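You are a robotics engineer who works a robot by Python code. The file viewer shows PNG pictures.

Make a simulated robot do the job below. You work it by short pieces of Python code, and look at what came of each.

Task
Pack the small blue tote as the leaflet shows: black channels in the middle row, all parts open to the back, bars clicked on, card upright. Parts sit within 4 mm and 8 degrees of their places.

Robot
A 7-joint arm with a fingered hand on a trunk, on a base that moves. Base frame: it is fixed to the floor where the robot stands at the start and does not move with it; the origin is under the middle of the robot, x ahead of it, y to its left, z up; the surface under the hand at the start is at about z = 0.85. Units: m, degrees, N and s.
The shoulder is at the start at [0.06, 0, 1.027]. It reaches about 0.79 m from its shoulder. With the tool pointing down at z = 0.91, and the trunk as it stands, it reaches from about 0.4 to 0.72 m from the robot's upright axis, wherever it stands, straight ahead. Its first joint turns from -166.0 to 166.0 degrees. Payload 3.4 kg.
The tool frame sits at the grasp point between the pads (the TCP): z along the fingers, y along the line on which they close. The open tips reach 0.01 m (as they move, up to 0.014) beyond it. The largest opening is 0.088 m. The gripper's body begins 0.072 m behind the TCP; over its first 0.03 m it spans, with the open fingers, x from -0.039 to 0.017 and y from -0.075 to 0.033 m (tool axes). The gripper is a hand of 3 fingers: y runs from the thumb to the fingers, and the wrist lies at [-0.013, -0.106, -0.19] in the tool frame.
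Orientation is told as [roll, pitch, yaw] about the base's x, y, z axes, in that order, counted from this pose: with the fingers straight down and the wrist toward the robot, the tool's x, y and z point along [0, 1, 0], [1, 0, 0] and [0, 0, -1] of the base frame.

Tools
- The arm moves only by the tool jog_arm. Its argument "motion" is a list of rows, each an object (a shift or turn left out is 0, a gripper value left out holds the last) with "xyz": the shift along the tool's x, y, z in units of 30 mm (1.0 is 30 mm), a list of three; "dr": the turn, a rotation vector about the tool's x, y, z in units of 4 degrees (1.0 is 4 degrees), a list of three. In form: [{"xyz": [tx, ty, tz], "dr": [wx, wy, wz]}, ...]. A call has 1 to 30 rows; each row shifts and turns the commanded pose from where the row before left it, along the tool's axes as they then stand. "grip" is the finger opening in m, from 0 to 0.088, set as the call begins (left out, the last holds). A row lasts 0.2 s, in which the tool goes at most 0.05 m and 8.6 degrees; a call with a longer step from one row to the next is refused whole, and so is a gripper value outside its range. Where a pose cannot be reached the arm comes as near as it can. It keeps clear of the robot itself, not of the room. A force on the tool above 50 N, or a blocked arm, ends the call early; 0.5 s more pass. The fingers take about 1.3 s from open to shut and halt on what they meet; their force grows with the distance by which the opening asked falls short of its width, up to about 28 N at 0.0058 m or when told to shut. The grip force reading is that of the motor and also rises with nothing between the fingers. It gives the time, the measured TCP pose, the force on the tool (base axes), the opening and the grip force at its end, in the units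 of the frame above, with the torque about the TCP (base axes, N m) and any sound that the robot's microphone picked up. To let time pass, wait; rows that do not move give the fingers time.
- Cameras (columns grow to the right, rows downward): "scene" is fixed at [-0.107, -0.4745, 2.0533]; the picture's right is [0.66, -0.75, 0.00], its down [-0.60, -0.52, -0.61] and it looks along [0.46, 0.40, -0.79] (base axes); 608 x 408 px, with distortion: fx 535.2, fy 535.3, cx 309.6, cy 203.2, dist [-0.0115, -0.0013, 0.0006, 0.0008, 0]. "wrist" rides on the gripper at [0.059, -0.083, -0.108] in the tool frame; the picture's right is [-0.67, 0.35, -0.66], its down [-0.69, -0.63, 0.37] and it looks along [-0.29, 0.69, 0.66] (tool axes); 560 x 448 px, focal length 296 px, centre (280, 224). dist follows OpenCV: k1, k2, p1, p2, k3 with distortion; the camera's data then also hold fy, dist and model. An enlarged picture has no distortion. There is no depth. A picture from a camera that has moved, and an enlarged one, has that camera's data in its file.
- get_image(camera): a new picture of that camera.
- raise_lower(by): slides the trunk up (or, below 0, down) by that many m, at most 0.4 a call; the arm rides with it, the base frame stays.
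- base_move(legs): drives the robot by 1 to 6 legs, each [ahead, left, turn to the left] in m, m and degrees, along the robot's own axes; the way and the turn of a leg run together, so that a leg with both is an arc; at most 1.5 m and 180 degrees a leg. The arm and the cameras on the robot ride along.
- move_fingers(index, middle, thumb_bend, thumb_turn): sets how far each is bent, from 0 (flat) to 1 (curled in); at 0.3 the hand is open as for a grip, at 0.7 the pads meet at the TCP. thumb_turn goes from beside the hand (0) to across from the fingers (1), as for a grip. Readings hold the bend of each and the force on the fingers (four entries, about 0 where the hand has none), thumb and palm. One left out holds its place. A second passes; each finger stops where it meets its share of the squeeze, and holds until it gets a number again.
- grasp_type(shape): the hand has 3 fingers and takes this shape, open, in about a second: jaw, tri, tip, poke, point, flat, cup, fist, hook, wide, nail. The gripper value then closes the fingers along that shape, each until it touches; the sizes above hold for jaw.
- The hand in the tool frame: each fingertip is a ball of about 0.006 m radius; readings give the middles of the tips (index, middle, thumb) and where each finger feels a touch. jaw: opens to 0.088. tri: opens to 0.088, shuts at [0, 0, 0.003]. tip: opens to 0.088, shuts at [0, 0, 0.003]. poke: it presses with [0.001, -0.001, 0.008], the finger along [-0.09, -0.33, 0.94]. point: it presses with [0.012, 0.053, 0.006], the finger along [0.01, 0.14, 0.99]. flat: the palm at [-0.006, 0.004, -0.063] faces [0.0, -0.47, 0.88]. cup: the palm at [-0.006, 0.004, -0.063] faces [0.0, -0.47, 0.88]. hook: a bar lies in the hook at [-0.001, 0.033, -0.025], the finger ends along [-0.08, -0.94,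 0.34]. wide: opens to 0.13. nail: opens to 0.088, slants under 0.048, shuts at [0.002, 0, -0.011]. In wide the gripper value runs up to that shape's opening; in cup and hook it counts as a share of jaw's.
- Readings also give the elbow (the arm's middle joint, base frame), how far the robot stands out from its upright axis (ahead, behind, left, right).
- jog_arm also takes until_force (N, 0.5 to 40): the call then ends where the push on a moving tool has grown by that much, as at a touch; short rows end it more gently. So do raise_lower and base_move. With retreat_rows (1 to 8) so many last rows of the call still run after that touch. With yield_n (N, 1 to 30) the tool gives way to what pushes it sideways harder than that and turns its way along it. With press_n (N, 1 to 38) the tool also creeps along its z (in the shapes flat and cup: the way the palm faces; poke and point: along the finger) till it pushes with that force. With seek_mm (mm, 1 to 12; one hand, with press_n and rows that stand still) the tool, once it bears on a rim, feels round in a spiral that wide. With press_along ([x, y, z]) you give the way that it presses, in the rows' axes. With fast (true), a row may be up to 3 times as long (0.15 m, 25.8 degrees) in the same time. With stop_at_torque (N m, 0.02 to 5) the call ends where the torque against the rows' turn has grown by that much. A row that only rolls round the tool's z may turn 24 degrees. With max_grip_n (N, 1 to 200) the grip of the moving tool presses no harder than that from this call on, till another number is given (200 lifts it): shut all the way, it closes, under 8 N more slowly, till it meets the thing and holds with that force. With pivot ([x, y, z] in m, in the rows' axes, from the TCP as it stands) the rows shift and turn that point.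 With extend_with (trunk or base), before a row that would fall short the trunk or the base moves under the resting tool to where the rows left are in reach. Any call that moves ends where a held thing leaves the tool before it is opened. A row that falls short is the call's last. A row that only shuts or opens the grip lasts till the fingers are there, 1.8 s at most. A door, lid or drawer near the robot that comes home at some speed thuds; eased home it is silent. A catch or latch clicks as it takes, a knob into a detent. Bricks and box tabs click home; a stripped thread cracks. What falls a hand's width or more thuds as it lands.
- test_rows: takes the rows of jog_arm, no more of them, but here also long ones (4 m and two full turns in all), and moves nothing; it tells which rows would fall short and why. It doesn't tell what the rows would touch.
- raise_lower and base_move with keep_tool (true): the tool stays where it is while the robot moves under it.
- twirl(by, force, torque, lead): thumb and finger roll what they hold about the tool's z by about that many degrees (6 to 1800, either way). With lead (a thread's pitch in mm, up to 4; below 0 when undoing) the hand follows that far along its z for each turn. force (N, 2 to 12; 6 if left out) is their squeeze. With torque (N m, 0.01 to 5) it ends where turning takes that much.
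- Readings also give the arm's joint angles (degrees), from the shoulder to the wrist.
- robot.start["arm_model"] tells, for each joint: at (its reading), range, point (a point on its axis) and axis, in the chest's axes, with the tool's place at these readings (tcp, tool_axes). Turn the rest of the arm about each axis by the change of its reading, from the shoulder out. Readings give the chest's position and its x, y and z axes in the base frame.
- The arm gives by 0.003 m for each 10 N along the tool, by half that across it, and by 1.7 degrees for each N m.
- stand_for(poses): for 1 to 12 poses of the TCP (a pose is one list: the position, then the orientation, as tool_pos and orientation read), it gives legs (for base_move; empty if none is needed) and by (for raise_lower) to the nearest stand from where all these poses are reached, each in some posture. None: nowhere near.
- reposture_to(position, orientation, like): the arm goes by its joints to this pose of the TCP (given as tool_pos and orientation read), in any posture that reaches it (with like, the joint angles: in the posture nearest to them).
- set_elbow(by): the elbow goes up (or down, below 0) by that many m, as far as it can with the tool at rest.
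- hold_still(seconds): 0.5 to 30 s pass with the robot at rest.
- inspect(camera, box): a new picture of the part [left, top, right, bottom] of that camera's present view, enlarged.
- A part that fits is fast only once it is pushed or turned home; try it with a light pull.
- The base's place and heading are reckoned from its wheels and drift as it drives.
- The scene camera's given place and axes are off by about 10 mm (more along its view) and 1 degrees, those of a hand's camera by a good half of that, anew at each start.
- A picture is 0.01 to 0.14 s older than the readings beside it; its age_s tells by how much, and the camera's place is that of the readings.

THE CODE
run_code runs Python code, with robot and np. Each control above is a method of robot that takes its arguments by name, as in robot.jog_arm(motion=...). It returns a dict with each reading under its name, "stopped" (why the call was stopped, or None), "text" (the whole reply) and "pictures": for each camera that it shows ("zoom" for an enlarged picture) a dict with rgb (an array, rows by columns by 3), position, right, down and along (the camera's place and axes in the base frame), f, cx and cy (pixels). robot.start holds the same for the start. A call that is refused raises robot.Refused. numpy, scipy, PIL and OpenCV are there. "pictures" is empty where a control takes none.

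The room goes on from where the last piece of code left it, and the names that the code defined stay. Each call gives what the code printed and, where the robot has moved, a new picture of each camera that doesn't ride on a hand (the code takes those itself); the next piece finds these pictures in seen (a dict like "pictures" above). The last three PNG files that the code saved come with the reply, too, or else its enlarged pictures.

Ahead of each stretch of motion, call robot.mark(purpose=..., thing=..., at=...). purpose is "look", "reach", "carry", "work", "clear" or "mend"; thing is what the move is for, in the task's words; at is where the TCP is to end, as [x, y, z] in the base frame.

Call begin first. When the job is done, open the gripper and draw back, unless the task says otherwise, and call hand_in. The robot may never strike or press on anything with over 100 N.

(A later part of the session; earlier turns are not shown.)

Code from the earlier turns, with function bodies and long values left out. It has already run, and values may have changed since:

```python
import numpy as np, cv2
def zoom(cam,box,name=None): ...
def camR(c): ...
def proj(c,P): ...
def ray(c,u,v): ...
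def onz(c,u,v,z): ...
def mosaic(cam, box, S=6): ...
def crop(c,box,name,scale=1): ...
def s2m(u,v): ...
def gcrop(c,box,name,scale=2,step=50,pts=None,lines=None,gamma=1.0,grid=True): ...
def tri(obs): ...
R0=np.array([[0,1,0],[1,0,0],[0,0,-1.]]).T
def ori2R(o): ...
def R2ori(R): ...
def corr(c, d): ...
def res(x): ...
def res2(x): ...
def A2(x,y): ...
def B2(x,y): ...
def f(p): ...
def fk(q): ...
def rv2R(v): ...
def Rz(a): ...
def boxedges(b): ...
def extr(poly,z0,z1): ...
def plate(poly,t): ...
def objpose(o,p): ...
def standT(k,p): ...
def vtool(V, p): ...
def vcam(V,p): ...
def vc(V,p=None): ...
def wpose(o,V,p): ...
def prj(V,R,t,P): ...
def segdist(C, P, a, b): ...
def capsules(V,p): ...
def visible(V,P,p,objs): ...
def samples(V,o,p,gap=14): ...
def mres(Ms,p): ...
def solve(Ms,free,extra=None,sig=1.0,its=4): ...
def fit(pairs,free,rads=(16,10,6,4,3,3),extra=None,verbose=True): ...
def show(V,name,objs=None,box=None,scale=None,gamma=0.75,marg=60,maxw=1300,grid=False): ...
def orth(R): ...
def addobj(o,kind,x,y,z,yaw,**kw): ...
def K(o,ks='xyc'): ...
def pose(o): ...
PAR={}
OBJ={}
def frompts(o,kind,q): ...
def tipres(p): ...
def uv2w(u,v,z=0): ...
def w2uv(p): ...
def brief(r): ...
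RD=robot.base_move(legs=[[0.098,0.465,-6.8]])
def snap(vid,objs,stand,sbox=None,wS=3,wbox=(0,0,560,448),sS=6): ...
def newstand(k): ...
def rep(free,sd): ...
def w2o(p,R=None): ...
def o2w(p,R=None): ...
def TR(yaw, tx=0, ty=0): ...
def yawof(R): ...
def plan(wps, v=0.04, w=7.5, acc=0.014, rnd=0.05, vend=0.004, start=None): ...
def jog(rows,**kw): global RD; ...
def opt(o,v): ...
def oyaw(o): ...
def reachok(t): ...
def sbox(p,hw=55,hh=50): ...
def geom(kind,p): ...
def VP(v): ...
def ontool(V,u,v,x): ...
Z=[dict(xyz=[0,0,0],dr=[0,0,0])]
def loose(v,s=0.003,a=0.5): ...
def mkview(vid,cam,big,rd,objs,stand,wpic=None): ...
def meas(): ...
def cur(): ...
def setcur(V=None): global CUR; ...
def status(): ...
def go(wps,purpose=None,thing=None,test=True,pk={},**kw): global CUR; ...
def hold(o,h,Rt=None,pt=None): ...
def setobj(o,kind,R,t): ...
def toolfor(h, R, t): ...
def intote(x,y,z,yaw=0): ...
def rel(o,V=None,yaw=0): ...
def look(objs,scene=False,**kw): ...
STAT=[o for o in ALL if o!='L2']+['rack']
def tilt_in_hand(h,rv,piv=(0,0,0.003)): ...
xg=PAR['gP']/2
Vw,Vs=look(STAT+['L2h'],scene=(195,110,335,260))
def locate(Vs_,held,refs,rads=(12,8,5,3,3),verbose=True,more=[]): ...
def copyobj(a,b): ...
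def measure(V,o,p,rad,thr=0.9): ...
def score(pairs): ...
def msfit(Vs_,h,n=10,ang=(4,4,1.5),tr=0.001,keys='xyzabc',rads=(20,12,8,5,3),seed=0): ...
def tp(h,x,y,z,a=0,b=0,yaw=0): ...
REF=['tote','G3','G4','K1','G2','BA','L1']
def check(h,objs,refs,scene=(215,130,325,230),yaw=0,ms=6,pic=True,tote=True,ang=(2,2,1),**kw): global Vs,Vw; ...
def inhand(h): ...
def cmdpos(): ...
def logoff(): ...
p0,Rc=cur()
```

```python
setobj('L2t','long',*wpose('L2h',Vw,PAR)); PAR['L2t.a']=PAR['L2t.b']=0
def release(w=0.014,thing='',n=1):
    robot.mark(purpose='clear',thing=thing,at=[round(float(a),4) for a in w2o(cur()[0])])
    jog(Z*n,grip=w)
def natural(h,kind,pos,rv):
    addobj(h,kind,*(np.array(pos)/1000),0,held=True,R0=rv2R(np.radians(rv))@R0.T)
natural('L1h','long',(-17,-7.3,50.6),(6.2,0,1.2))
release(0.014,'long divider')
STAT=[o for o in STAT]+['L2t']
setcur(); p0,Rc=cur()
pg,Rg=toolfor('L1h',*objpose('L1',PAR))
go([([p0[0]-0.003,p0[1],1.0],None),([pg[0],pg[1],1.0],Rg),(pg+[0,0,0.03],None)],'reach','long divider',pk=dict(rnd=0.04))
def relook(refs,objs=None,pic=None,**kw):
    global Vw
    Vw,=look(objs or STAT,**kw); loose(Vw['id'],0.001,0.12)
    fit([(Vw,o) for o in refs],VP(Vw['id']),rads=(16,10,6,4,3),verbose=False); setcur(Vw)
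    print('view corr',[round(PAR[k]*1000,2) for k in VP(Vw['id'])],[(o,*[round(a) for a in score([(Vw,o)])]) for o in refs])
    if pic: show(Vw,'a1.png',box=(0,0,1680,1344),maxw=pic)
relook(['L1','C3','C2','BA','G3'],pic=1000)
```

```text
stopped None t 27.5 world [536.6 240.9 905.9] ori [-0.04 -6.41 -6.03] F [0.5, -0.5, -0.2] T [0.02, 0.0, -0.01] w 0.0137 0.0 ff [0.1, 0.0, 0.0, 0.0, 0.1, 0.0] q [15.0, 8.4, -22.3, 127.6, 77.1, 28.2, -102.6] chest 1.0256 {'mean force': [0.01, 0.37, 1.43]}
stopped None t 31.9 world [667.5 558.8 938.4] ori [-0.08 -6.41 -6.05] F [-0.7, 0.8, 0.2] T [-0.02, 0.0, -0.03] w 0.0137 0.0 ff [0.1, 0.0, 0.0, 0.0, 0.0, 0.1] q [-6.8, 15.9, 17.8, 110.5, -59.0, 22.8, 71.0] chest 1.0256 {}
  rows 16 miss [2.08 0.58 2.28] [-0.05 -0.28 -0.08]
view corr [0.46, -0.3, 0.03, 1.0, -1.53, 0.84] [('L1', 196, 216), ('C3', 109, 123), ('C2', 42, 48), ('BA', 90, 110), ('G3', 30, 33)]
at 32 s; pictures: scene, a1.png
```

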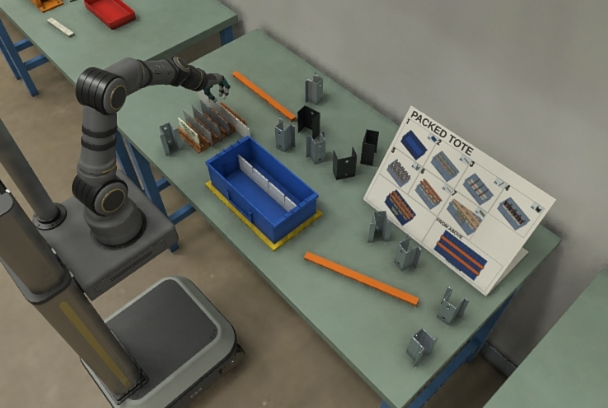

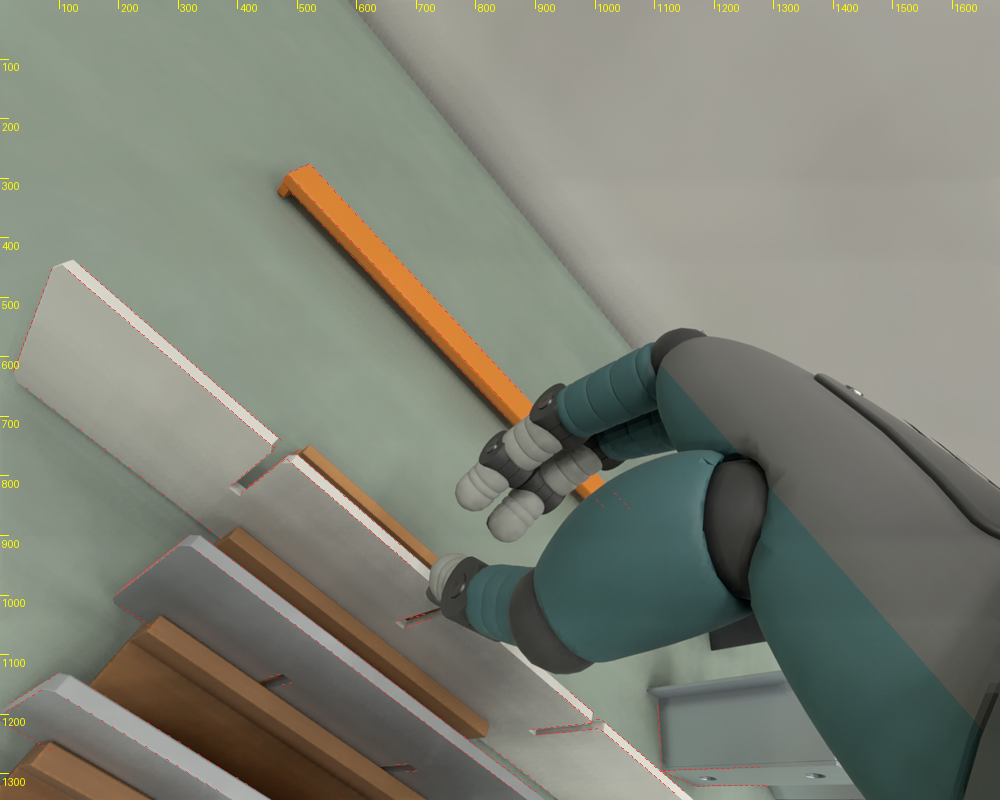

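```python
down=dict(v=0.012,acc=0.008,vend=0.003,rnd=0.005)
go([(pg+[0,0,0.016],Rg),(pg,None)],'reach','long divider',pk=down)
jog(Z,grip=0.0)
assert RD['grip_force']>20
p0,Rc=cur(); STAT.remove('L1')
ph,Rh=tp('L1h',-xg,0,0.110)
go([(p0+[0,0,0.035],None),([p0[0],p0[1],1.04],None),([ph[0],ph[1],1.04],Rh),(ph,None)],'carry','long divider',pk=dict(acc=0.009,rnd=[0.01,0.04,0.04]))
REF=['tote','L2t','G3','G4','K1','G2','BA']
check('L1h',STAT,REF,ms=10); print(inhand('L1h')); logoff()
```

```text
stopped None t 33.5 world [664.  557.5 906.3] ori [-0.11 -5.67 -6.16] F [1.3, -0.1, 0.6] T [0.0, -0.03, 0.0] w 0.0137 0.1 ff [0.0, 0.0, 0.0, 0.1, 0.0, 0.0] q [-10.6, 19.0, 13.5, 112.6, -68.5, 20.1, 81.5] chest 1.0256 {}
  rows 5 miss [-1.42 -0.77  0.19] [-0.    0.45 -0.19]
stopped None t 34.7 world [663.8 557.5 906.1] ori [-0.11 -5.67 -6.16] F [0.5, 0.0, 0.3] T [0.02, 0.01, 0.0] w 0.0 28.5 ff [17.7, 9.7, 0.1, 0.0, 26.9, 0.1] q [-10.7, 19.0, 13.4, 112.7, -68.6, 20.1, 81.6] chest 1.0256 {'mean force': [0.24, -0.04, 0.05], 'touch': [[0.0053, 0.0, 0.003], [-0.0093, -0.0007, 0.0031], [-0.0005, -0.0027, 0.0016]]}
stopped None t 39.6 world [ 485.7  247.5 1010. ] ori [-0.07 -6.62 -6.01] F [0.2, 0.5, 0.8] T [-0.01, -0.03, 0.03] w 0.0 28.1 ff [17.2, 9.6, 0.1, 0.0, 26.9, 0.0] q [0.3, -16.6, -37.8, 128.1, 30.4, 34.1, -61.4] chest 1.0256 {'touch': [[0.0051, 0.0003, 0.0023], [-0.0101, -0.0004, 0.0028], [-0.0006, -0.0033, 0.0023]]}
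  rows 19 miss [-1.8   0.19 -1.32] [-0.07 -0.41 -0.03]
tote moved [ 0.01 -0.02 -0.01]
msfit L1h [(302, 338), (149, 338), (302, 338), (123, 334), (302, 338), (111, 328), (302, 338), (302, 338), (302, 338), (302, 338)]
view corr [0.01, -0.27, -0.04, -0.66, 0.48, 0.42]
scores [('tote', 177, 208), ('L2t', 54, 60), ('G3', 95, 111), ('G4', 77, 100), ('K1', 63, 86), ('G2', 62, 86), ('BA', 78, 81), ('L1h', 226, 253)] scene [76, 84]
in tote [-27.11   1.29 108.89] [ 1.09  0.92 -0.49]
(array([-15.35,  -8.42,  50.23]), array([7.5 , 1.13, 1.75]))
vis-cmd [0.54 0.55 0.15] read-cmd [0.53 0.82 0.18]
at 40 s; pictures: scene, a1.png
```

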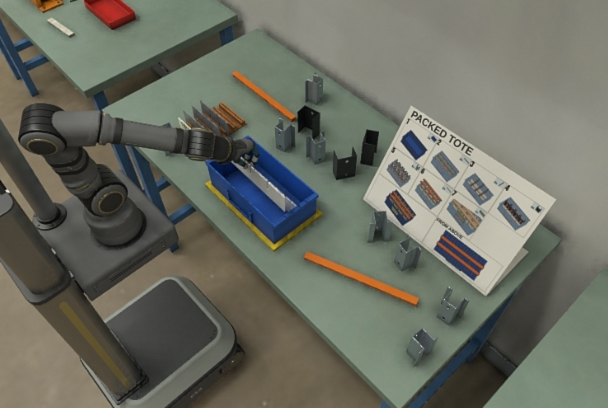

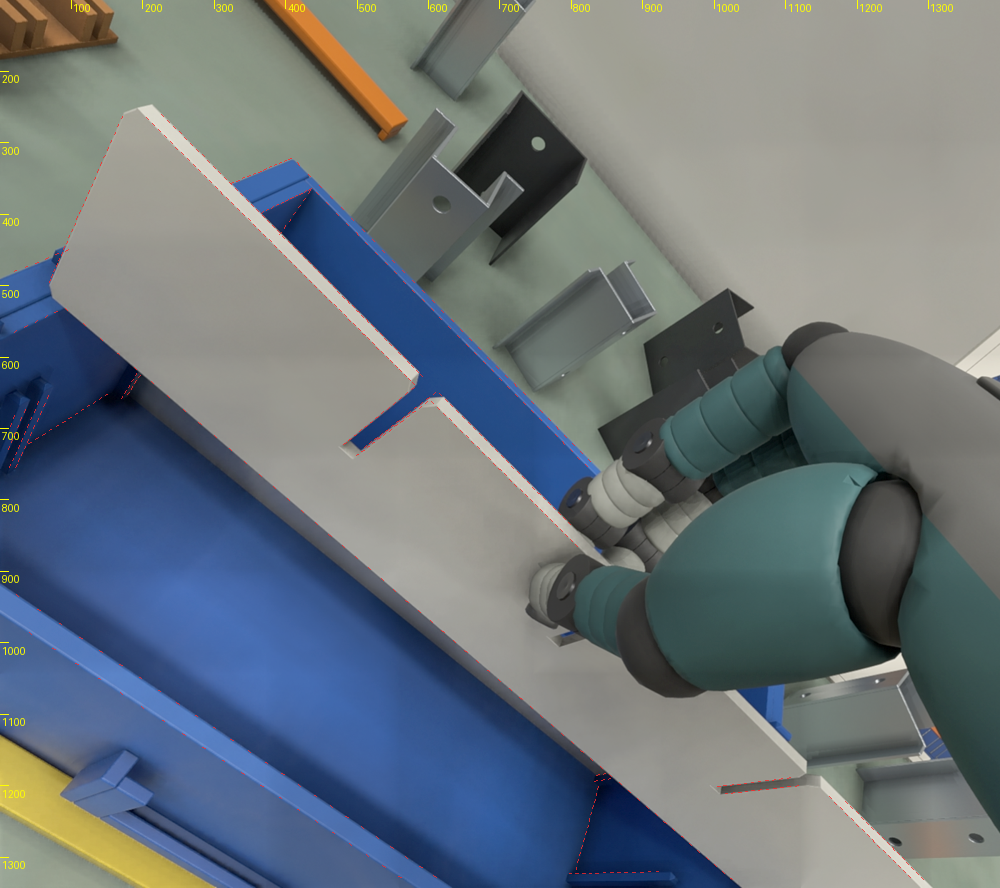

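```python
fine2=dict(v=0.004,w=0.6,acc=0.003,rnd=0.001,vend=0.002)
go([tp('L1h',-xg,0,0.107),tp('L1h',-xg,0,0.102)],'carry','long divider',pk=fine2)
check('L1h',STAT,REF,pic=False); print(inhand('L1h')); logoff()
gcrop(Vw,(780,400,1200,760),'a1.png',2.5,gamma=0.5,grid=False)
```

```text
stopped None t 40.9 world [ 487.1  245.6 1001.2] ori [-1.01 -7.48 -5.47] F [-0.4, 0.5, -0.4] T [0.06, -0.01, 0.0] w 0.0 28.5 ff [17.0, 9.7, 0.0, 0.0, 26.8, 0.0] q [-1.5, -16.3, -39.9, 129.5, 33.3, 31.9, -65.7] chest 1.0256 {'touch': [[0.0051, -0.0001, 0.003], [-0.0106, -0.0004, 0.0035], [0.0005, -0.0033, 0.0033]]}
  rows 5 miss [-0.17 -1.13 -1.54] [ 0.22 -0.02 -0.09]
tote moved [ 0.   -0.01  0.  ]
msfit L1h [(302, 338), (302, 338), (302, 338), (148, 338), (302, 338), (302, 338)]
view corr [0.29, 0.07, 0.81, 0.76, -1.18, 0.96]
scores [('tote', 165, 194), ('L2t', 54, 60), ('G3', 95, 108), ('G4', 73, 99), ('K1', 64, 89), ('G2', 61, 87), ('BA', 74, 78), ('L1h', 225, 254)] scene [78, 84]
in tote [-24.24  -0.76 101.21] [ 0.32 -0.05 -0.02]
(array([-15.32,  -8.44,  50.21]), array([7.5 , 1.18, 1.74]))
vis-cmd [ 0.6  -0.42 -0.58] read-cmd [ 0.31 -0.49 -1.38]
at 41 s; pictures: scene, a1.png
```

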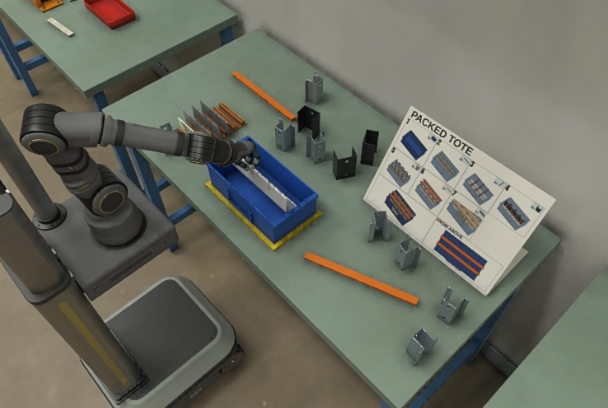

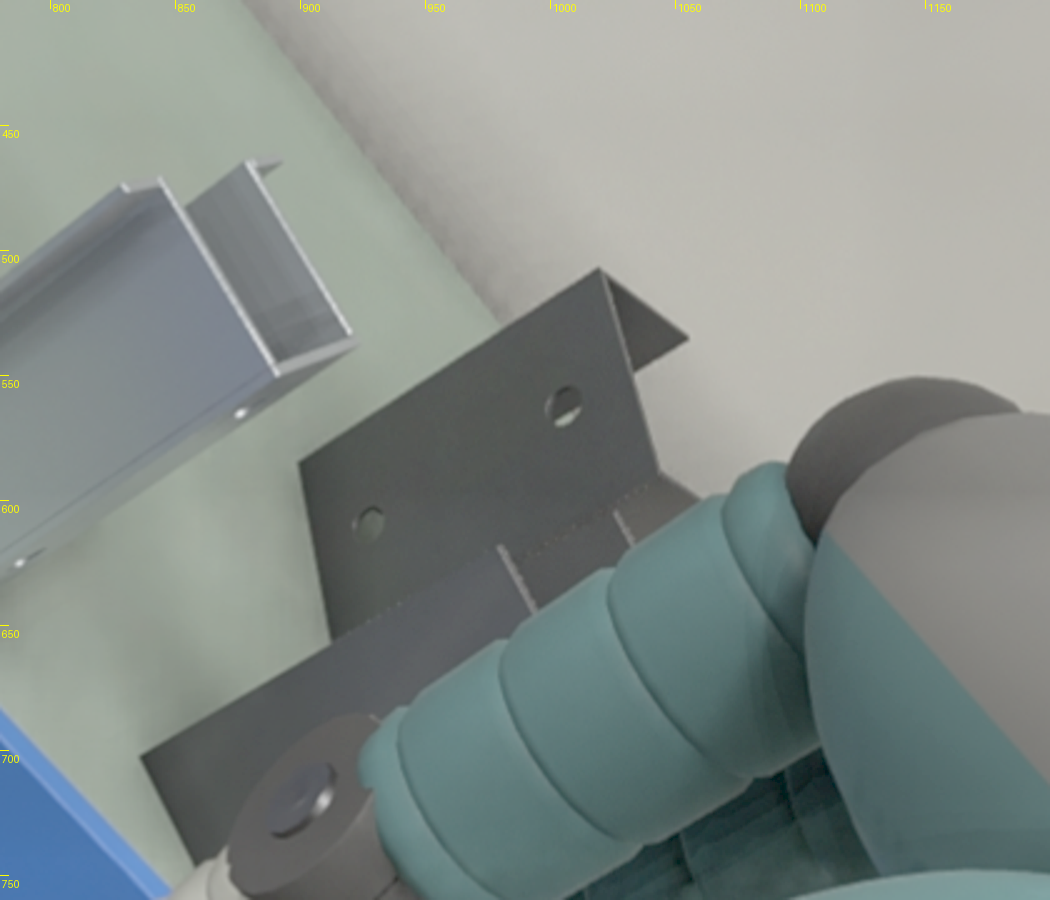

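```python
go([tp('L1h',-xg,0.0001,0.1012),tp('L1h',-xg,0.0002,0.093),tp('L1h',-xg,0.0002,0.070)],'carry','long divider',pk=dict(v=0.004,w=0.6,acc=0.0015,rnd=0.0005,vend=0.002),until_force=2.5)
check('L1h',STAT,REF,pic=False); print(inhand('L1h')); logoff()
```

```text
stopped stopped in row 8: the force on the tool changed by as much as was asked; the commanded pose now lies on the row's line, as far along as the tool got t 42.9 world [486.7 245.9 988.5] ori [-1.28 -7.14 -5.45] F [-0.8, -2.7, 0.3] T [0.04, 0.02, -0.02] w 0.0 27.9 ff [17.8, 9.9, 0.0, 0.0, 27.6, 0.1] q [-3.0, -15.4, -41.5, 131.1, 35.5, 30.0, -68.5] chest 1.0256 {'touch': [[0.0045, 0.0005, 0.0029], [-0.0088, 0.0, 0.0031], [-0.0003, -0.0029, 0.0027]], 'stopped in row 8': "the force on the tool changed by as much as was asked; the commanded pose now lies on the row's line, as far along as the tool got"}
  rows 11 miss [-0.7 -1.  17.8] [ 0.04  0.34 -0.09]
tote moved [ 0.08  1.6  -0.09]
msfit L1h [(138, 330), (138, 330), (316, 343), (166, 344), (316, 343), (316, 343)]
view corr [0.09, 0.04, 0.28, 0.57, -2.18, 1.35]
scores [('tote', 177, 208), ('L2t', 16, 29), ('G3', 88, 104), ('G4', 71, 95), ('K1', 66, 89), ('G2', 64, 89), ('BA', 65, 69), ('L1h', 240, 266)] scene [76, 77]
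in tote [-24.72   1.48  87.03] [4.63 0.13 1.46]
(array([-11.4 ,  -8.11,  51.21]), array([7.32, 5.85, 0.66]))
vis-cmd [ 0.11 -1.1  -0.33] read-cmd [ 0.03 -1.14 -0.61]
at 43 s; pictures: scene, 573_zoom.png, 574_zoom.png, 575_zoom.png
```

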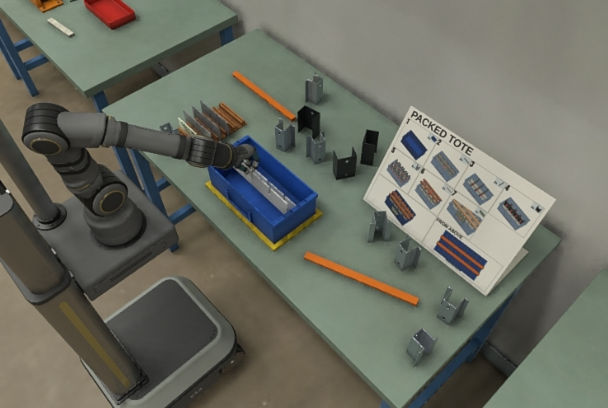

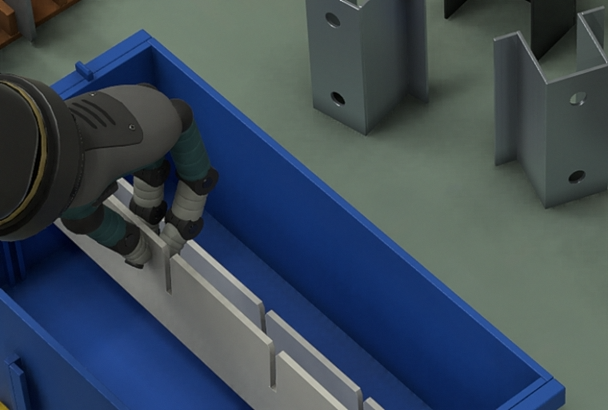

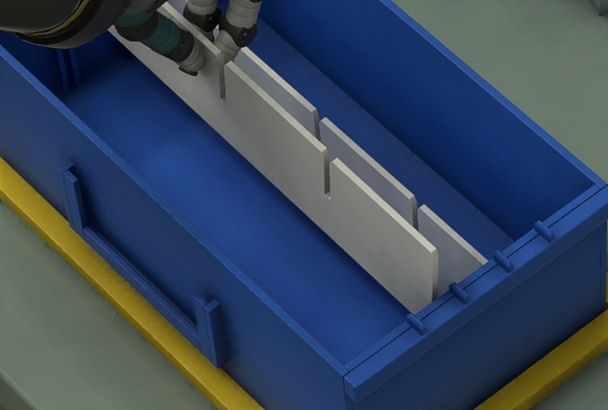

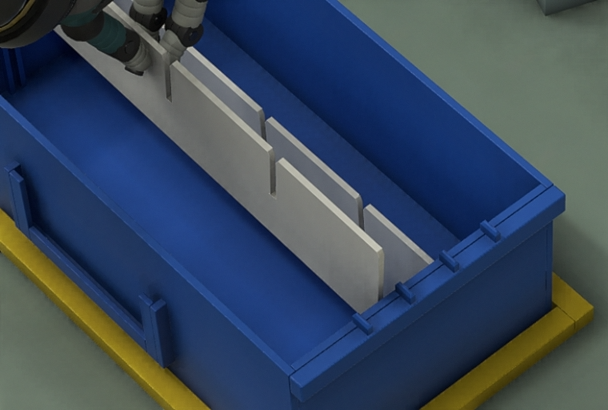

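```python
def retote():
    # parts already in the tote ride with it
    for o,(R,t) in INT.items():
        Rt_,tt_=objpose('tote',PAR); setobj(o,OBJ[o]['kind'],Rt_@R,tt_+Rt_@t)
INT={'L2t':(np.eye(3),np.array([0.0244,-0.0003,0.0055]))}; retote()
p0,Rc=cur(); ey=objpose('tote',PAR)[0][:,1]
go([(p0+[0,0,0.005],None),(p0+[0,0,0.005]+0.0008*ey,None)],'mend','long divider',pk=dict(v=0.003,acc=0.003,rnd=0.0002,vend=0.001))
natural('L1h','long',(-14.8,-8.44,50.21),(7.5,1.8,1.74))
check('L1h',STAT,REF,ms=10); print(inhand('L1h')); logoff()
```

```text
stopped None t 43.9 world [487.4 247.4 994.4] ori [-1.32 -7.13 -5.42] F [-0.3, -0.8, 0.9] T [0.01, 0.01, 0.01] w 0.0 28.2 ff [17.2, 10.2, 0.0, 0.0, 27.5, 0.0] q [-2.1, -15.9, -40.2, 130.5, 33.9, 30.5, -66.5] chest 1.0256 {'touch': [[0.0053, 0.0006, 0.0036], [-0.0088, -0.0003, 0.0029], [0.0003, -0.0028, 0.0027]]}
  rows 3 miss [0.52 0.71 0.59] [-0.08  0.13 -0.05]
tote moved [ 0.02  0.23 -0.02]
msfit L1h [(315, 342), (315, 342), (315, 342), (163, 338), (315, 342), (315, 342), (315, 342), (315, 342), (315, 342), (315, 342)]
view corr [0.47, 0.12, 0.03, 0.88, -1.34, 0.72]
scores [('tote', 169, 198), ('L2t', 58, 64), ('G3', 92, 106), ('G4', 68, 95), ('K1', 69, 89), ('G2', 66, 89), ('BA', 68, 72), ('L1h', 236, 261)] scene [79, 81]
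in tote [-23.9    0.95  93.16] [2.1  0.31 1.82]
(array([-13.42,  -8.13,  50.75]), array([7.49, 3.37, 0.15]))
vis-cmd [ 1.14 -0.41  0.23] read-cmd [ 0.67 -0.53  0.2 ]
at 44 s; pictures: scene, a1.png
```

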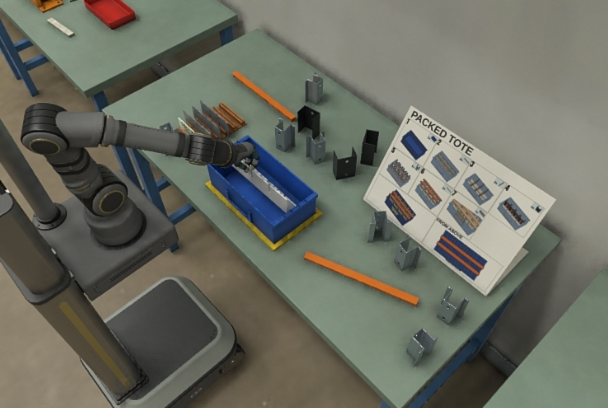

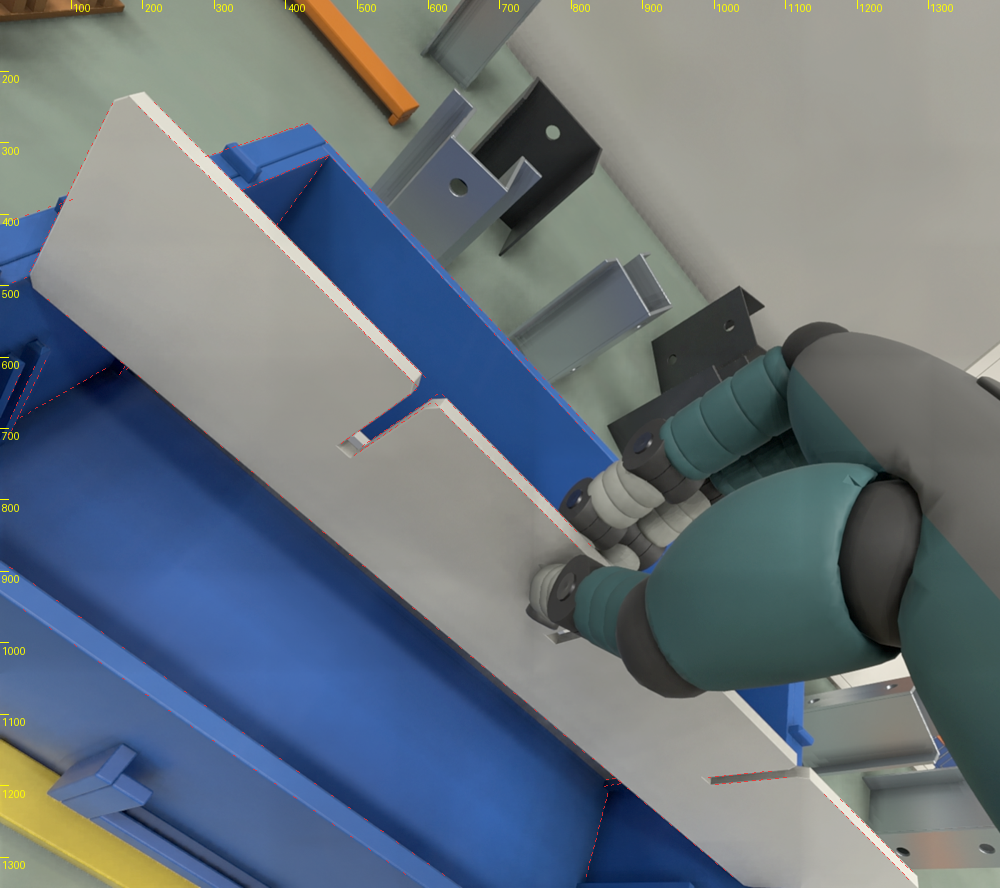

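```python
retote(); p0,Rc=cur()
go([(p0+[0,0,0.003],None)],'mend','long divider',pk=dict(v=0.002,acc=0.003,rnd=0.0002,vend=0.001))
natural('L1h','long',(-14.8,-8.44,50.21),(7.5,1.8,1.2))
check('L1h',STAT,REF,ms=10,pic=False); print(inhand('L1h')); logoff()
show(Vw,'a1.png',objs=['tote','L1h'],box=(0,350,200,600),maxw=700)
```

```text
stopped None t 44.8 world [487.3 249.5 996.7] ori [-1.37 -7.21 -5.4 ] F [1.0, -0.4, 0.5] T [-0.01, 0.0, 0.0] w 0.0 27.9 ff [17.2, 10.3, 0.0, 0.1, 27.6, 0.0] q [-1.6, -16.3, -39.3, 130.4, 33.0, 30.7, -65.4] chest 1.0256 {'touch': [[0.0051, 0.0002, 0.0035], [-0.0086, 0.0006, 0.0037], [0.0003, -0.0036, 0.0022]]}
  rows 3 miss [-0.55  1.94 -0.74] [-0.11  0.01 -0.03]
tote moved [0.01 0.03 0.  ]
msfit L1h [(309, 341), (309, 341), (309, 341), (159, 339), (309, 341), (309, 341), (309, 341), (309, 341), (309, 341), (309, 341)]
view corr [0.42, -0.81, 0.33, 0.69, -0.24, 0.3]
scores [('tote', 172, 201), ('L2t', 52, 64), ('G3', 94, 107), ('G4', 66, 98), ('K1', 66, 89), ('G2', 65, 87), ('BA', 72, 75), ('L1h', 230, 255)] scene [80, 86]
in tote [-24.13   1.    96.04] [0.95 0.31 1.93]
(array([-14.4 ,  -8.09,  50.5 ]), array([ 7.51,  2.3 , -0.04]))
vis-cmd [ 0.94  0.66 -0.24] read-cmd [ 0.52  1.46 -0.58]
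at 45 s; pictures: scene, a1.png
```

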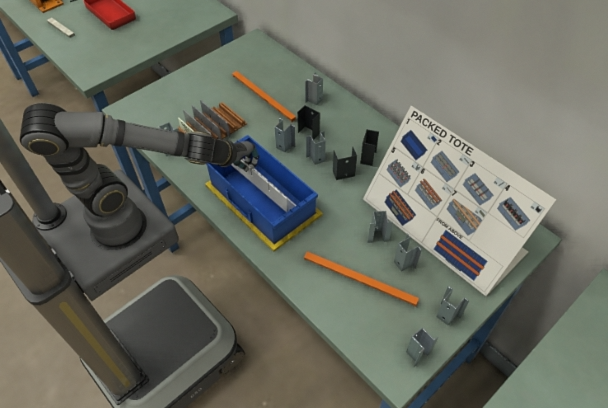

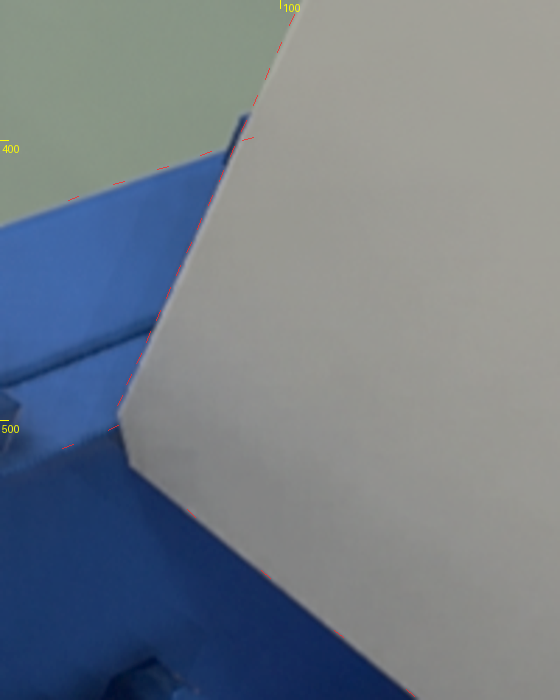

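```python
retote(); p0,Rc=cur()
go([(p0-0.0010*ey,None),(p0-0.0010*ey+[0,0,-0.002],None)],'mend','long divider',pk=dict(v=0.001,acc=0.003,rnd=0.0001,vend=0.001))
check('L1h',STAT,REF,ms=6,pic=False); print(inhand('L1h')); logoff()
show(Vw,'a1.png',objs=['tote','L1h'],box=(0,350,200,600),maxw=500)
```

```text
stopped None t 46.0 world [486.9 247.3 995.1] ori [-1.27 -7.21 -5.37] F [0.8, 0.0, -1.5] T [-0.04, 0.02, -0.03] w 0.0 27.3 ff [17.3, 9.9, 0.1, 0.0, 27.1, 0.1] q [-2.1, -16.0, -40.2, 130.5, 33.8, 30.6, -66.5] chest 1.0256 {'touch': [[0.0046, -0.0007, 0.003], [-0.0093, -0.0002, 0.0027], [0.0001, -0.0023, 0.0038]]}
  rows 4 miss [-0.66 -0.39  0.11] [0.06 0.01 0.03]
tote moved [0.   0.01 0.  ]
msfit L1h [(311, 341), (311, 341), (311, 341), (147, 337), (311, 341), (311, 341)]
view corr [0.27, -0.25, -0.23, -0.37, -0.03, -0.02]
scores [('tote', 176, 209), ('L2t', 47, 58), ('G3', 90, 105), ('G4', 69, 95), ('K1', 65, 89), ('G2', 66, 89), ('BA', 69, 72), ('L1h', 230, 255)] scene [82, 86]
in tote [-24.45  -0.41  93.82] [1.15 0.3  1.83]
(array([-14.14,  -8.11,  50.59]), array([7.49, 2.46, 0.09]))
vis-cmd [ 0.56  0.03 -0.43] read-cmd [ 0.29  0.28 -0.2 ]
at 46 s; pictures: scene, a1.png
```

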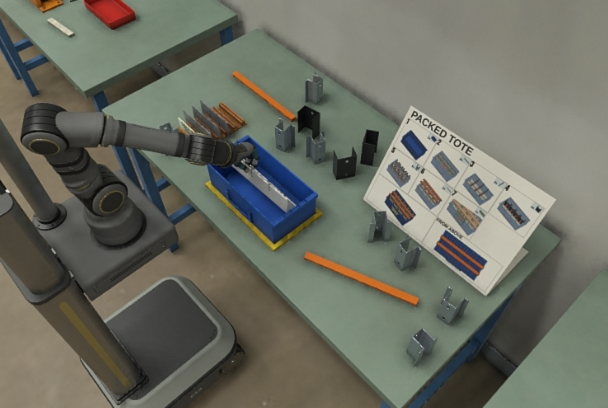

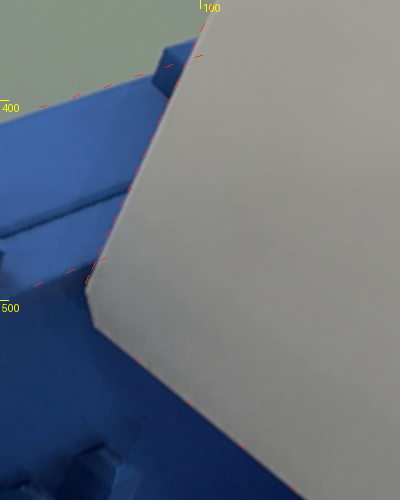

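```python
retote()
go([tp('L1h',-xg,-0.0001,0.082)],'carry','long divider',pk=fine2,until_force=2.5)
check('L1h',STAT,REF,ms=6,pic=False); print(inhand('L1h')); logoff()
e,a=rel('L1h',Vw)
if not RD['stopped'] and abs(e[1])<0.75 and abs(a[0])<0.8:
    go([tp('L1h',-xg,0,0.070)],'carry','long divider',pk=fine2,until_force=2.5)
    check('L1h',STAT,REF,ms=6,pic=False); print(inhand('L1h')); logoff()
show(Vw,'a1.png',objs=['tote','L1h'],box=(0,350,300,700),maxw=500)
```

```text
stopped None t 47.6 world [486.9 247.4 982.7] ori [-2.88 -7.57 -6.78] F [0.0, 0.6, -1.3] T [-0.02, 0.0, 0.02] w 0.0 27.9 ff [17.2, 9.8, 0.0, 0.0, 27.2, 0.0] q [-2.4, -16.2, -39.7, 133.3, 34.6, 25.8, -67.1] chest 1.0256 {'touch': [[0.0044, 0.0, 0.003], [-0.0088, -0.0002, 0.0033], [-0.0003, -0.0023, 0.0028]]}
  rows 5 miss [-0.7  -0.94 -0.06] [-0.42 -0.03  0.21]
tote moved [ 0.01 -0.01 -0.01]
msfit L1h [(306, 339), (306, 339), (306, 339), (153, 340), (306, 339), (306, 339)]
view corr [0.68, 0.48, 0.12, 1.02, -0.84, -0.12]
scores [('tote', 189, 226), ('L2t', 1, 4), ('G3', 92, 104), ('G4', 65, 90), ('K1', 67, 92), ('G2', 60, 78), ('BA', 54, 57), ('L1h', 231, 259)] scene [76, 80]
in tote [-24.39  -0.47  82.09] [-0.05 -0.15 -0.08]
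(array([-13.73,  -8.2 ,  50.63]), array([7.47, 2.74, 0.4 ]))
vis-cmd [ 0.52 -0.48 -0.32] read-cmd [-0.16 -0.96 -0.44]
stopped None t 48.8 world [486.6 248.6 968.7] ori [-2.65 -7.27 -7.01] F [0.0, -1.9, 0.1] T [0.01, 0.0, 0.01] w 0.0 27.7 ff [17.3, 10.0, 0.1, 0.0, 27.1, 0.0] q [-4.9, -15.0, -42.3, 134.5, 38.0, 24.2, -70.7] chest 1.0256 {'touch': [[0.0045, 0.0004, 0.0034], [-0.0087, -0.0002, 0.0029], [0.0009, -0.003, 0.0038]]}
  rows 4 miss [-1.04  0.3  -2.07] [ 0.14  0.17 -0.27]
tote moved [0.   0.02 0.  ]
msfit L1h [(297, 332), (297, 332), (297, 332), (148, 339), (297, 332), (297, 332)]
view corr [0.96, 0.57, 1.17, 1.03, -0.99, 1.07]
scores [('tote', 191, 254), ('L2t', 0, 3), ('G3', 85, 99), ('G4', 65, 87), ('K1', 66, 91), ('G2', 51, 64), ('BA', 49, 51), ('L1h', 226, 258)] scene [71, 74]
in tote [-24.85   0.57  69.14] [-0.1   0.11 -0.16]
(array([-14.16,  -8.16,  50.56]), array([7.44, 2.47, 0.34]))
vis-cmd [ 0.41  0.44 -1.24] read-cmd [-0.55 -0.14 -2.41]
at 49 s; pictures: scene, a1.png
```

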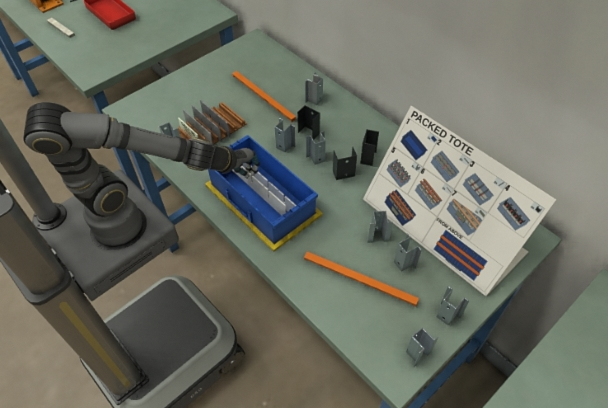

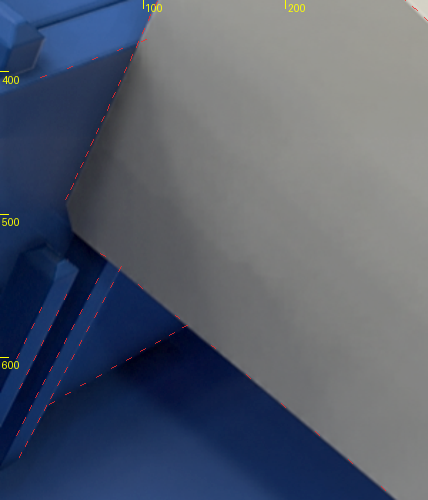

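```python
go([tp('L1h',-xg,0.0002,0.066),tp('L1h',-xg,0.0002,0.052)],'carry','long divider',pk=fine2,until_force=3)
check('L1h',STAT,REF[:5],ms=4,pic=False); print(inhand('L1h'))
e,a=rel('L1h',Vw)
if not RD['stopped'] and abs(a[0])<0.8 and abs(a[2])<0.4:
    go([tp('L1h',-xg,0.0,0.045),tp('L1h',-xg,0,0.002)],'carry','long divider',pk=dict(v=0.005,w=0.6,acc=0.004,vend=0.002,rnd=0.001),until_force=5)
    check('L1h',STAT,REF[:5],ms=4,pic=True); print(inhand('L1h'))
```

```text
stopped None t 50.4 world [487.5 247.5 953.5] ori [-2.45 -7.26 -6.82] F [0.5, 1.7, -0.9] T [0.01, 0.01, 0.02] w 0.0 27.4 ff [16.9, 10.9, 0.0, 0.1, 27.9, 0.0] q [-9.7, -12.9, -48.0, 135.7, 45.2, 22.4, -78.8] chest 1.0256 {'touch': [[0.0051, -0.0002, 0.0026], [-0.0107, -0.0005, 0.003], [-0.0002, -0.0026, 0.0034]]}
  rows 6 miss [-0.15 -1.18  0.72] [0.06 0.16 0.  ]
tote moved [0.   0.01 0.  ]
msfit L1h [(281, 322), (281, 322), (163, 325), (281, 322)]
view corr [0.16, 0.5, -0.12, -0.62, 0.4, -0.82]
scores [('tote', 211, 274), ('L2t', 4, 46), ('G3', 83, 95), ('G4', 59, 79), ('K1', 73, 93), ('L1h', 215, 254)] scene [66, 68]
in tote [-24.79  -0.46  52.57] [-0.24  0.25 -0.21]
(array([-14.14,  -8.38,  50.58]), array([7.51, 2.22, 0.48]))
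stopped stopped in row 12: the force on the tool changed by as much as was asked; the commanded pose now lies on the row's line, as far along as the tool got t 53.6 world [487.  248.  905.6] ori [-2.28 -7.62 -6.82] F [0.5, 0.7, 0.9] T [0.01, -0.03, 0.06] w 0.0 27.5 ff [17.3, 10.9, 0.1, 0.0, 28.5, 0.0] q [-23.2, -2.2, -64.5, 138.9, 79.4, 24.9, -112.4] chest 1.0256 {'touch': [[0.0056, 0.001, 0.0036], [-0.0103, 0.0003, 0.0028], [0.0002, -0.0031, 0.003]], 'stopped in row 12': "the force on the tool changed by as much as was asked; the commanded pose now lies on the row's line, as far along as the tool got"}
  rows 12 miss [-0.68 -0.29  2.77] [-0.04 -0.12 -0.15]
tote moved [0.02 0.01 0.02]
msfit L1h [(214, 230), (214, 230), (214, 230), (214, 230)]
view corr [0.78, 0.18, 0.3, -0.43, -0.72, 1.36]
scores [('tote', 114, 162), ('L2t', 80, 112), ('G3', 44, 58), ('G4', 40, 56), ('K1', 33, 64), ('L1h', 163, 176)] scene [51, 54]
in tote [-24.36  -0.25   5.57] [ 0.05 -0.36  0.05]
(array([-14.26,  -8.4 ,  50.07]), array([7.31, 2.32, 0.36]))
at 54 s; pictures: scene, a1.png
```

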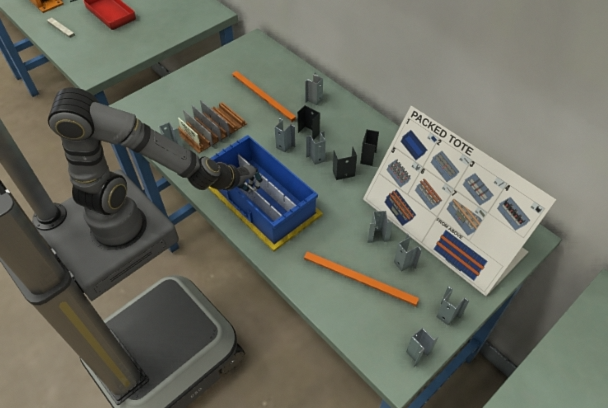

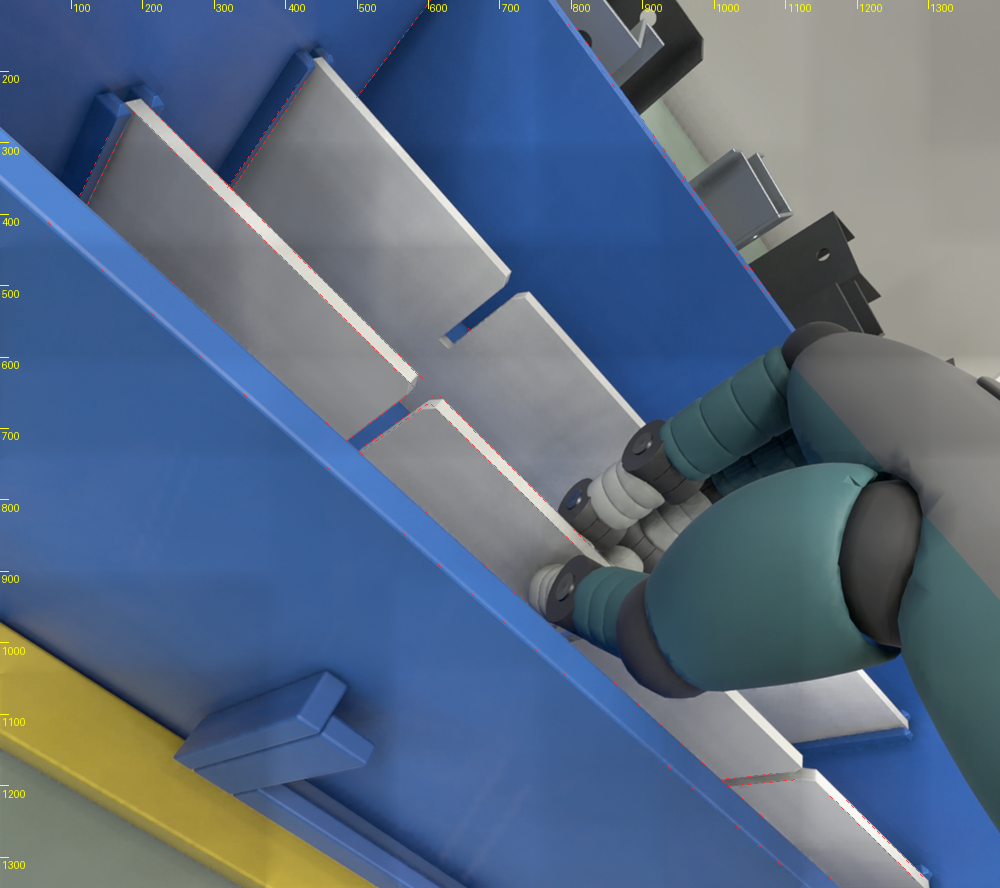

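```python
Vcard=Vw
INT['L1t']=(np.eye(3),np.array([-0.0244,-0.0002,0.0055])); addobj('L1t','long',0,0,0,0); retote(); STAT.append('L1t')
release(0.012,'long divider')
setcur(); p0,Rc=cur()
natural('C3h','cross',(-2,-7.9,49.5),(7.0,0,1.2))
pg,Rg=toolfor('C3h',*objpose('C3',PAR))
go([([p0[0]+0.001,p0[1],1.0],None),([pg[0],pg[1],1.0],Rg),(pg+[0,0,0.03],None)],'reach','cross divider',pk=dict(rnd=0.04))
relook(['C3','C2','C1','BA','G3'],pic=800)
go([(pg+[0,0,0.016],Rg),(pg,None)],'reach','cross divider',pk=down)
jog(Z,grip=0.0)
```

```text
stopped None t 54.9 world [487.  247.9 905.3] ori [-2.26 -7.63 -6.86] F [-0.3, -0.3, 0.5] T [-0.04, 0.0, -0.03] w 0.0121 0.1 ff [0.0, 0.0, 0.0, 0.1, 0.0, 0.0] q [-23.2, -2.1, -64.5, 138.9, 79.7, 25.0, -112.6] chest 1.0256 {'mean force': [0.07, 0.11, 0.97]}
stopped None t 59.1 world [631.5 550.  935.2] ori [-0.25 -7.25 -5.46] F [0.2, -0.1, 0.1] T [0.01, 0.02, -0.03] w 0.0121 0.0 ff [0.1, 0.0, 0.0, 0.1, 0.0, 0.0] q [20.8, 11.6, 46.6, 120.8, -72.6, 24.0, 82.7] chest 1.0256 {}
  rows 16 miss [-0.58  2.63 -0.94] [-0.2  -0.27  0.5 ]
view corr [-0.14, -0.91, 0.41, -0.23, -0.08, 0.65] [('C3', 82, 94), ('C2', 124, 148), ('C1', 50, 53), ('BA', 94, 118), ('G3', 0, 0)]
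stopped None t 60.3 world [631.2 548.  905.9] ori [-0.   -6.84 -5.94] F [-0.2, 0.0, -0.2] T [-0.01, 0.02, -0.01] w 0.0121 0.2 ff [0.0, 0.0, 0.1, 0.0, 0.0, 0.1] q [17.1, 15.9, 42.7, 122.1, -85.3, 24.3, 94.9] chest 1.0256 {}
  rows 4 miss [-0.87  0.67 -0.25] [0.08 0.11 0.05]
stopped None t 61.8 world [630.6 547.6 906.9] ori [ 0.07 -6.85 -5.99] F [0.1, 0.8, -0.1] T [0.0, -0.03, 0.05] w 0.0001 28.1 ff [17.5, 9.9, 0.0, 0.1, 26.9, 0.0] q [17.1, 15.8, 42.7, 122.2, -85.4, 24.1, 95.0] chest 1.0256 {'mean force': [0.17, -0.02, 0.46], 'touch': [[0.0056, 0.0016, 0.0038], [-0.0117, 0.0011, 0.002], [0.0005, -0.0021, 0.0018]]}
at 62 s; pictures: scene, a1.png
```

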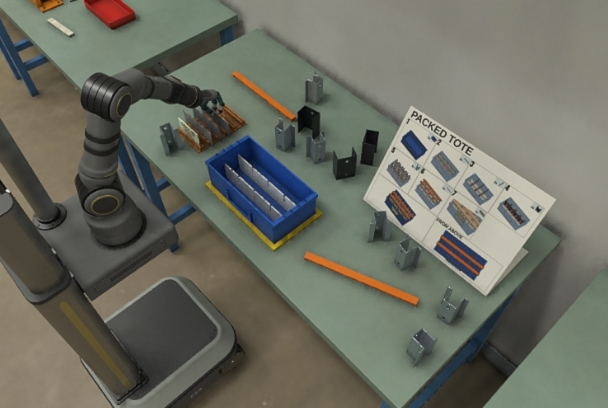

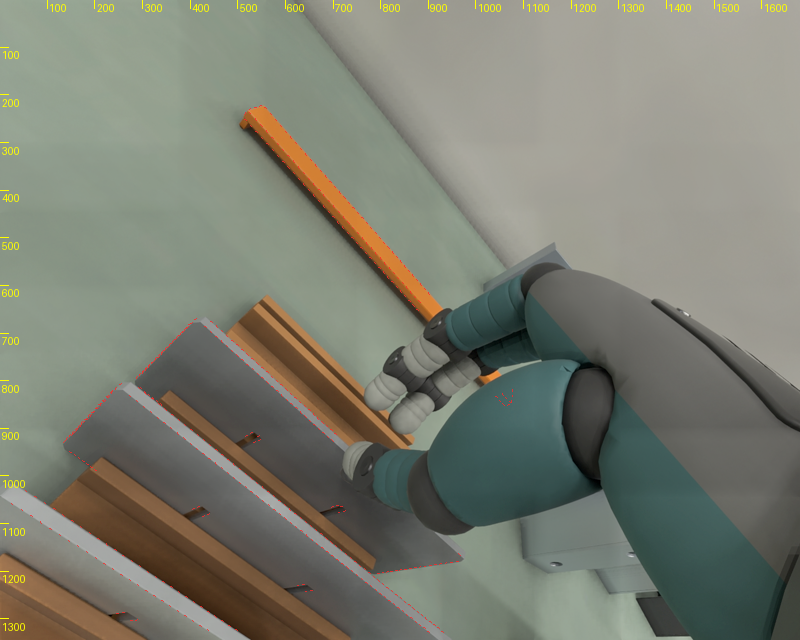

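```python
assert RD['grip_force']>20
p0,Rc=cur(); STAT.remove('C3'); lP=PAR['lP']
ph,Rh=tp('C3h',0,-lP,0.108,yaw=-90)
go([(p0+[0,0,0.035],None),([p0[0],p0[1],1.035],None),([ph[0],ph[1],1.035],Rh),(ph,None)],'carry','cross divider',pk=dict(acc=0.009,rnd=[0.01,0.04,0.04]))
REF=['tote','L1t','L2t','G4','K2','K3','G5','BB']
check('C3h',STAT,REF,ms=10,yaw=-90,pic=False); print(inhand('C3h')); logoff()
show(Vw,'a1.png',box=(0,0,1680,1344),maxw=1500)
```

```text
stopped None t 66.7 world [ 499.   161.2 1008.1] ori [ -0.29  -6.69 -96.47] F [0.5, -0.1, 0.5] T [-0.01, -0.04, 0.0] w 0.0001 28.1 ff [17.0, 11.0, 0.1, 0.0, 28.0, 0.0] q [59.2, 8.5, 41.1, 107.8, -54.8, 62.2, 96.3] chest 1.026 {'touch': [[0.005, -0.0001, 0.0033], [-0.0084, 0.0026, 0.0025], [-0.0001, -0.0018, 0.0021]]}
  rows 22 miss [-2.48  2.24 -0.18] [ 0.31  0.18 -0.41]
tote moved [-0.03 -0.01  0.  ]
msfit C3h [(55, 230), (58, 230), (65, 227), (64, 222), (44, 248), (58, 230), (160, 224), (160, 224), (160, 224), (160, 224)]
view corr [0.02, -1.02, 0.82, -0.74, -0.58, 0.18]
scores [('tote', 138, 178), ('L1t', 58, 84), ('L2t', 57, 105), ('G4', 0, 0), ('K2', 0, 0), ('K3', 0, 0), ('G5', 96, 120), ('BB', 79, 87), ('C3h', 132, 165)] scene [29, 60]
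in tote [ -3.43 -64.82 108.76] [ 5.79 -0.04 12.88]
(array([ -2.67, -10.83,  49.05]), array([ 12.49,   1.05, -12.08]))
vis-cmd [-0.01  0.82  0.87] read-cmd [-0.03  1.84  0.05]
at 67 s; pictures: scene, a1.png
```

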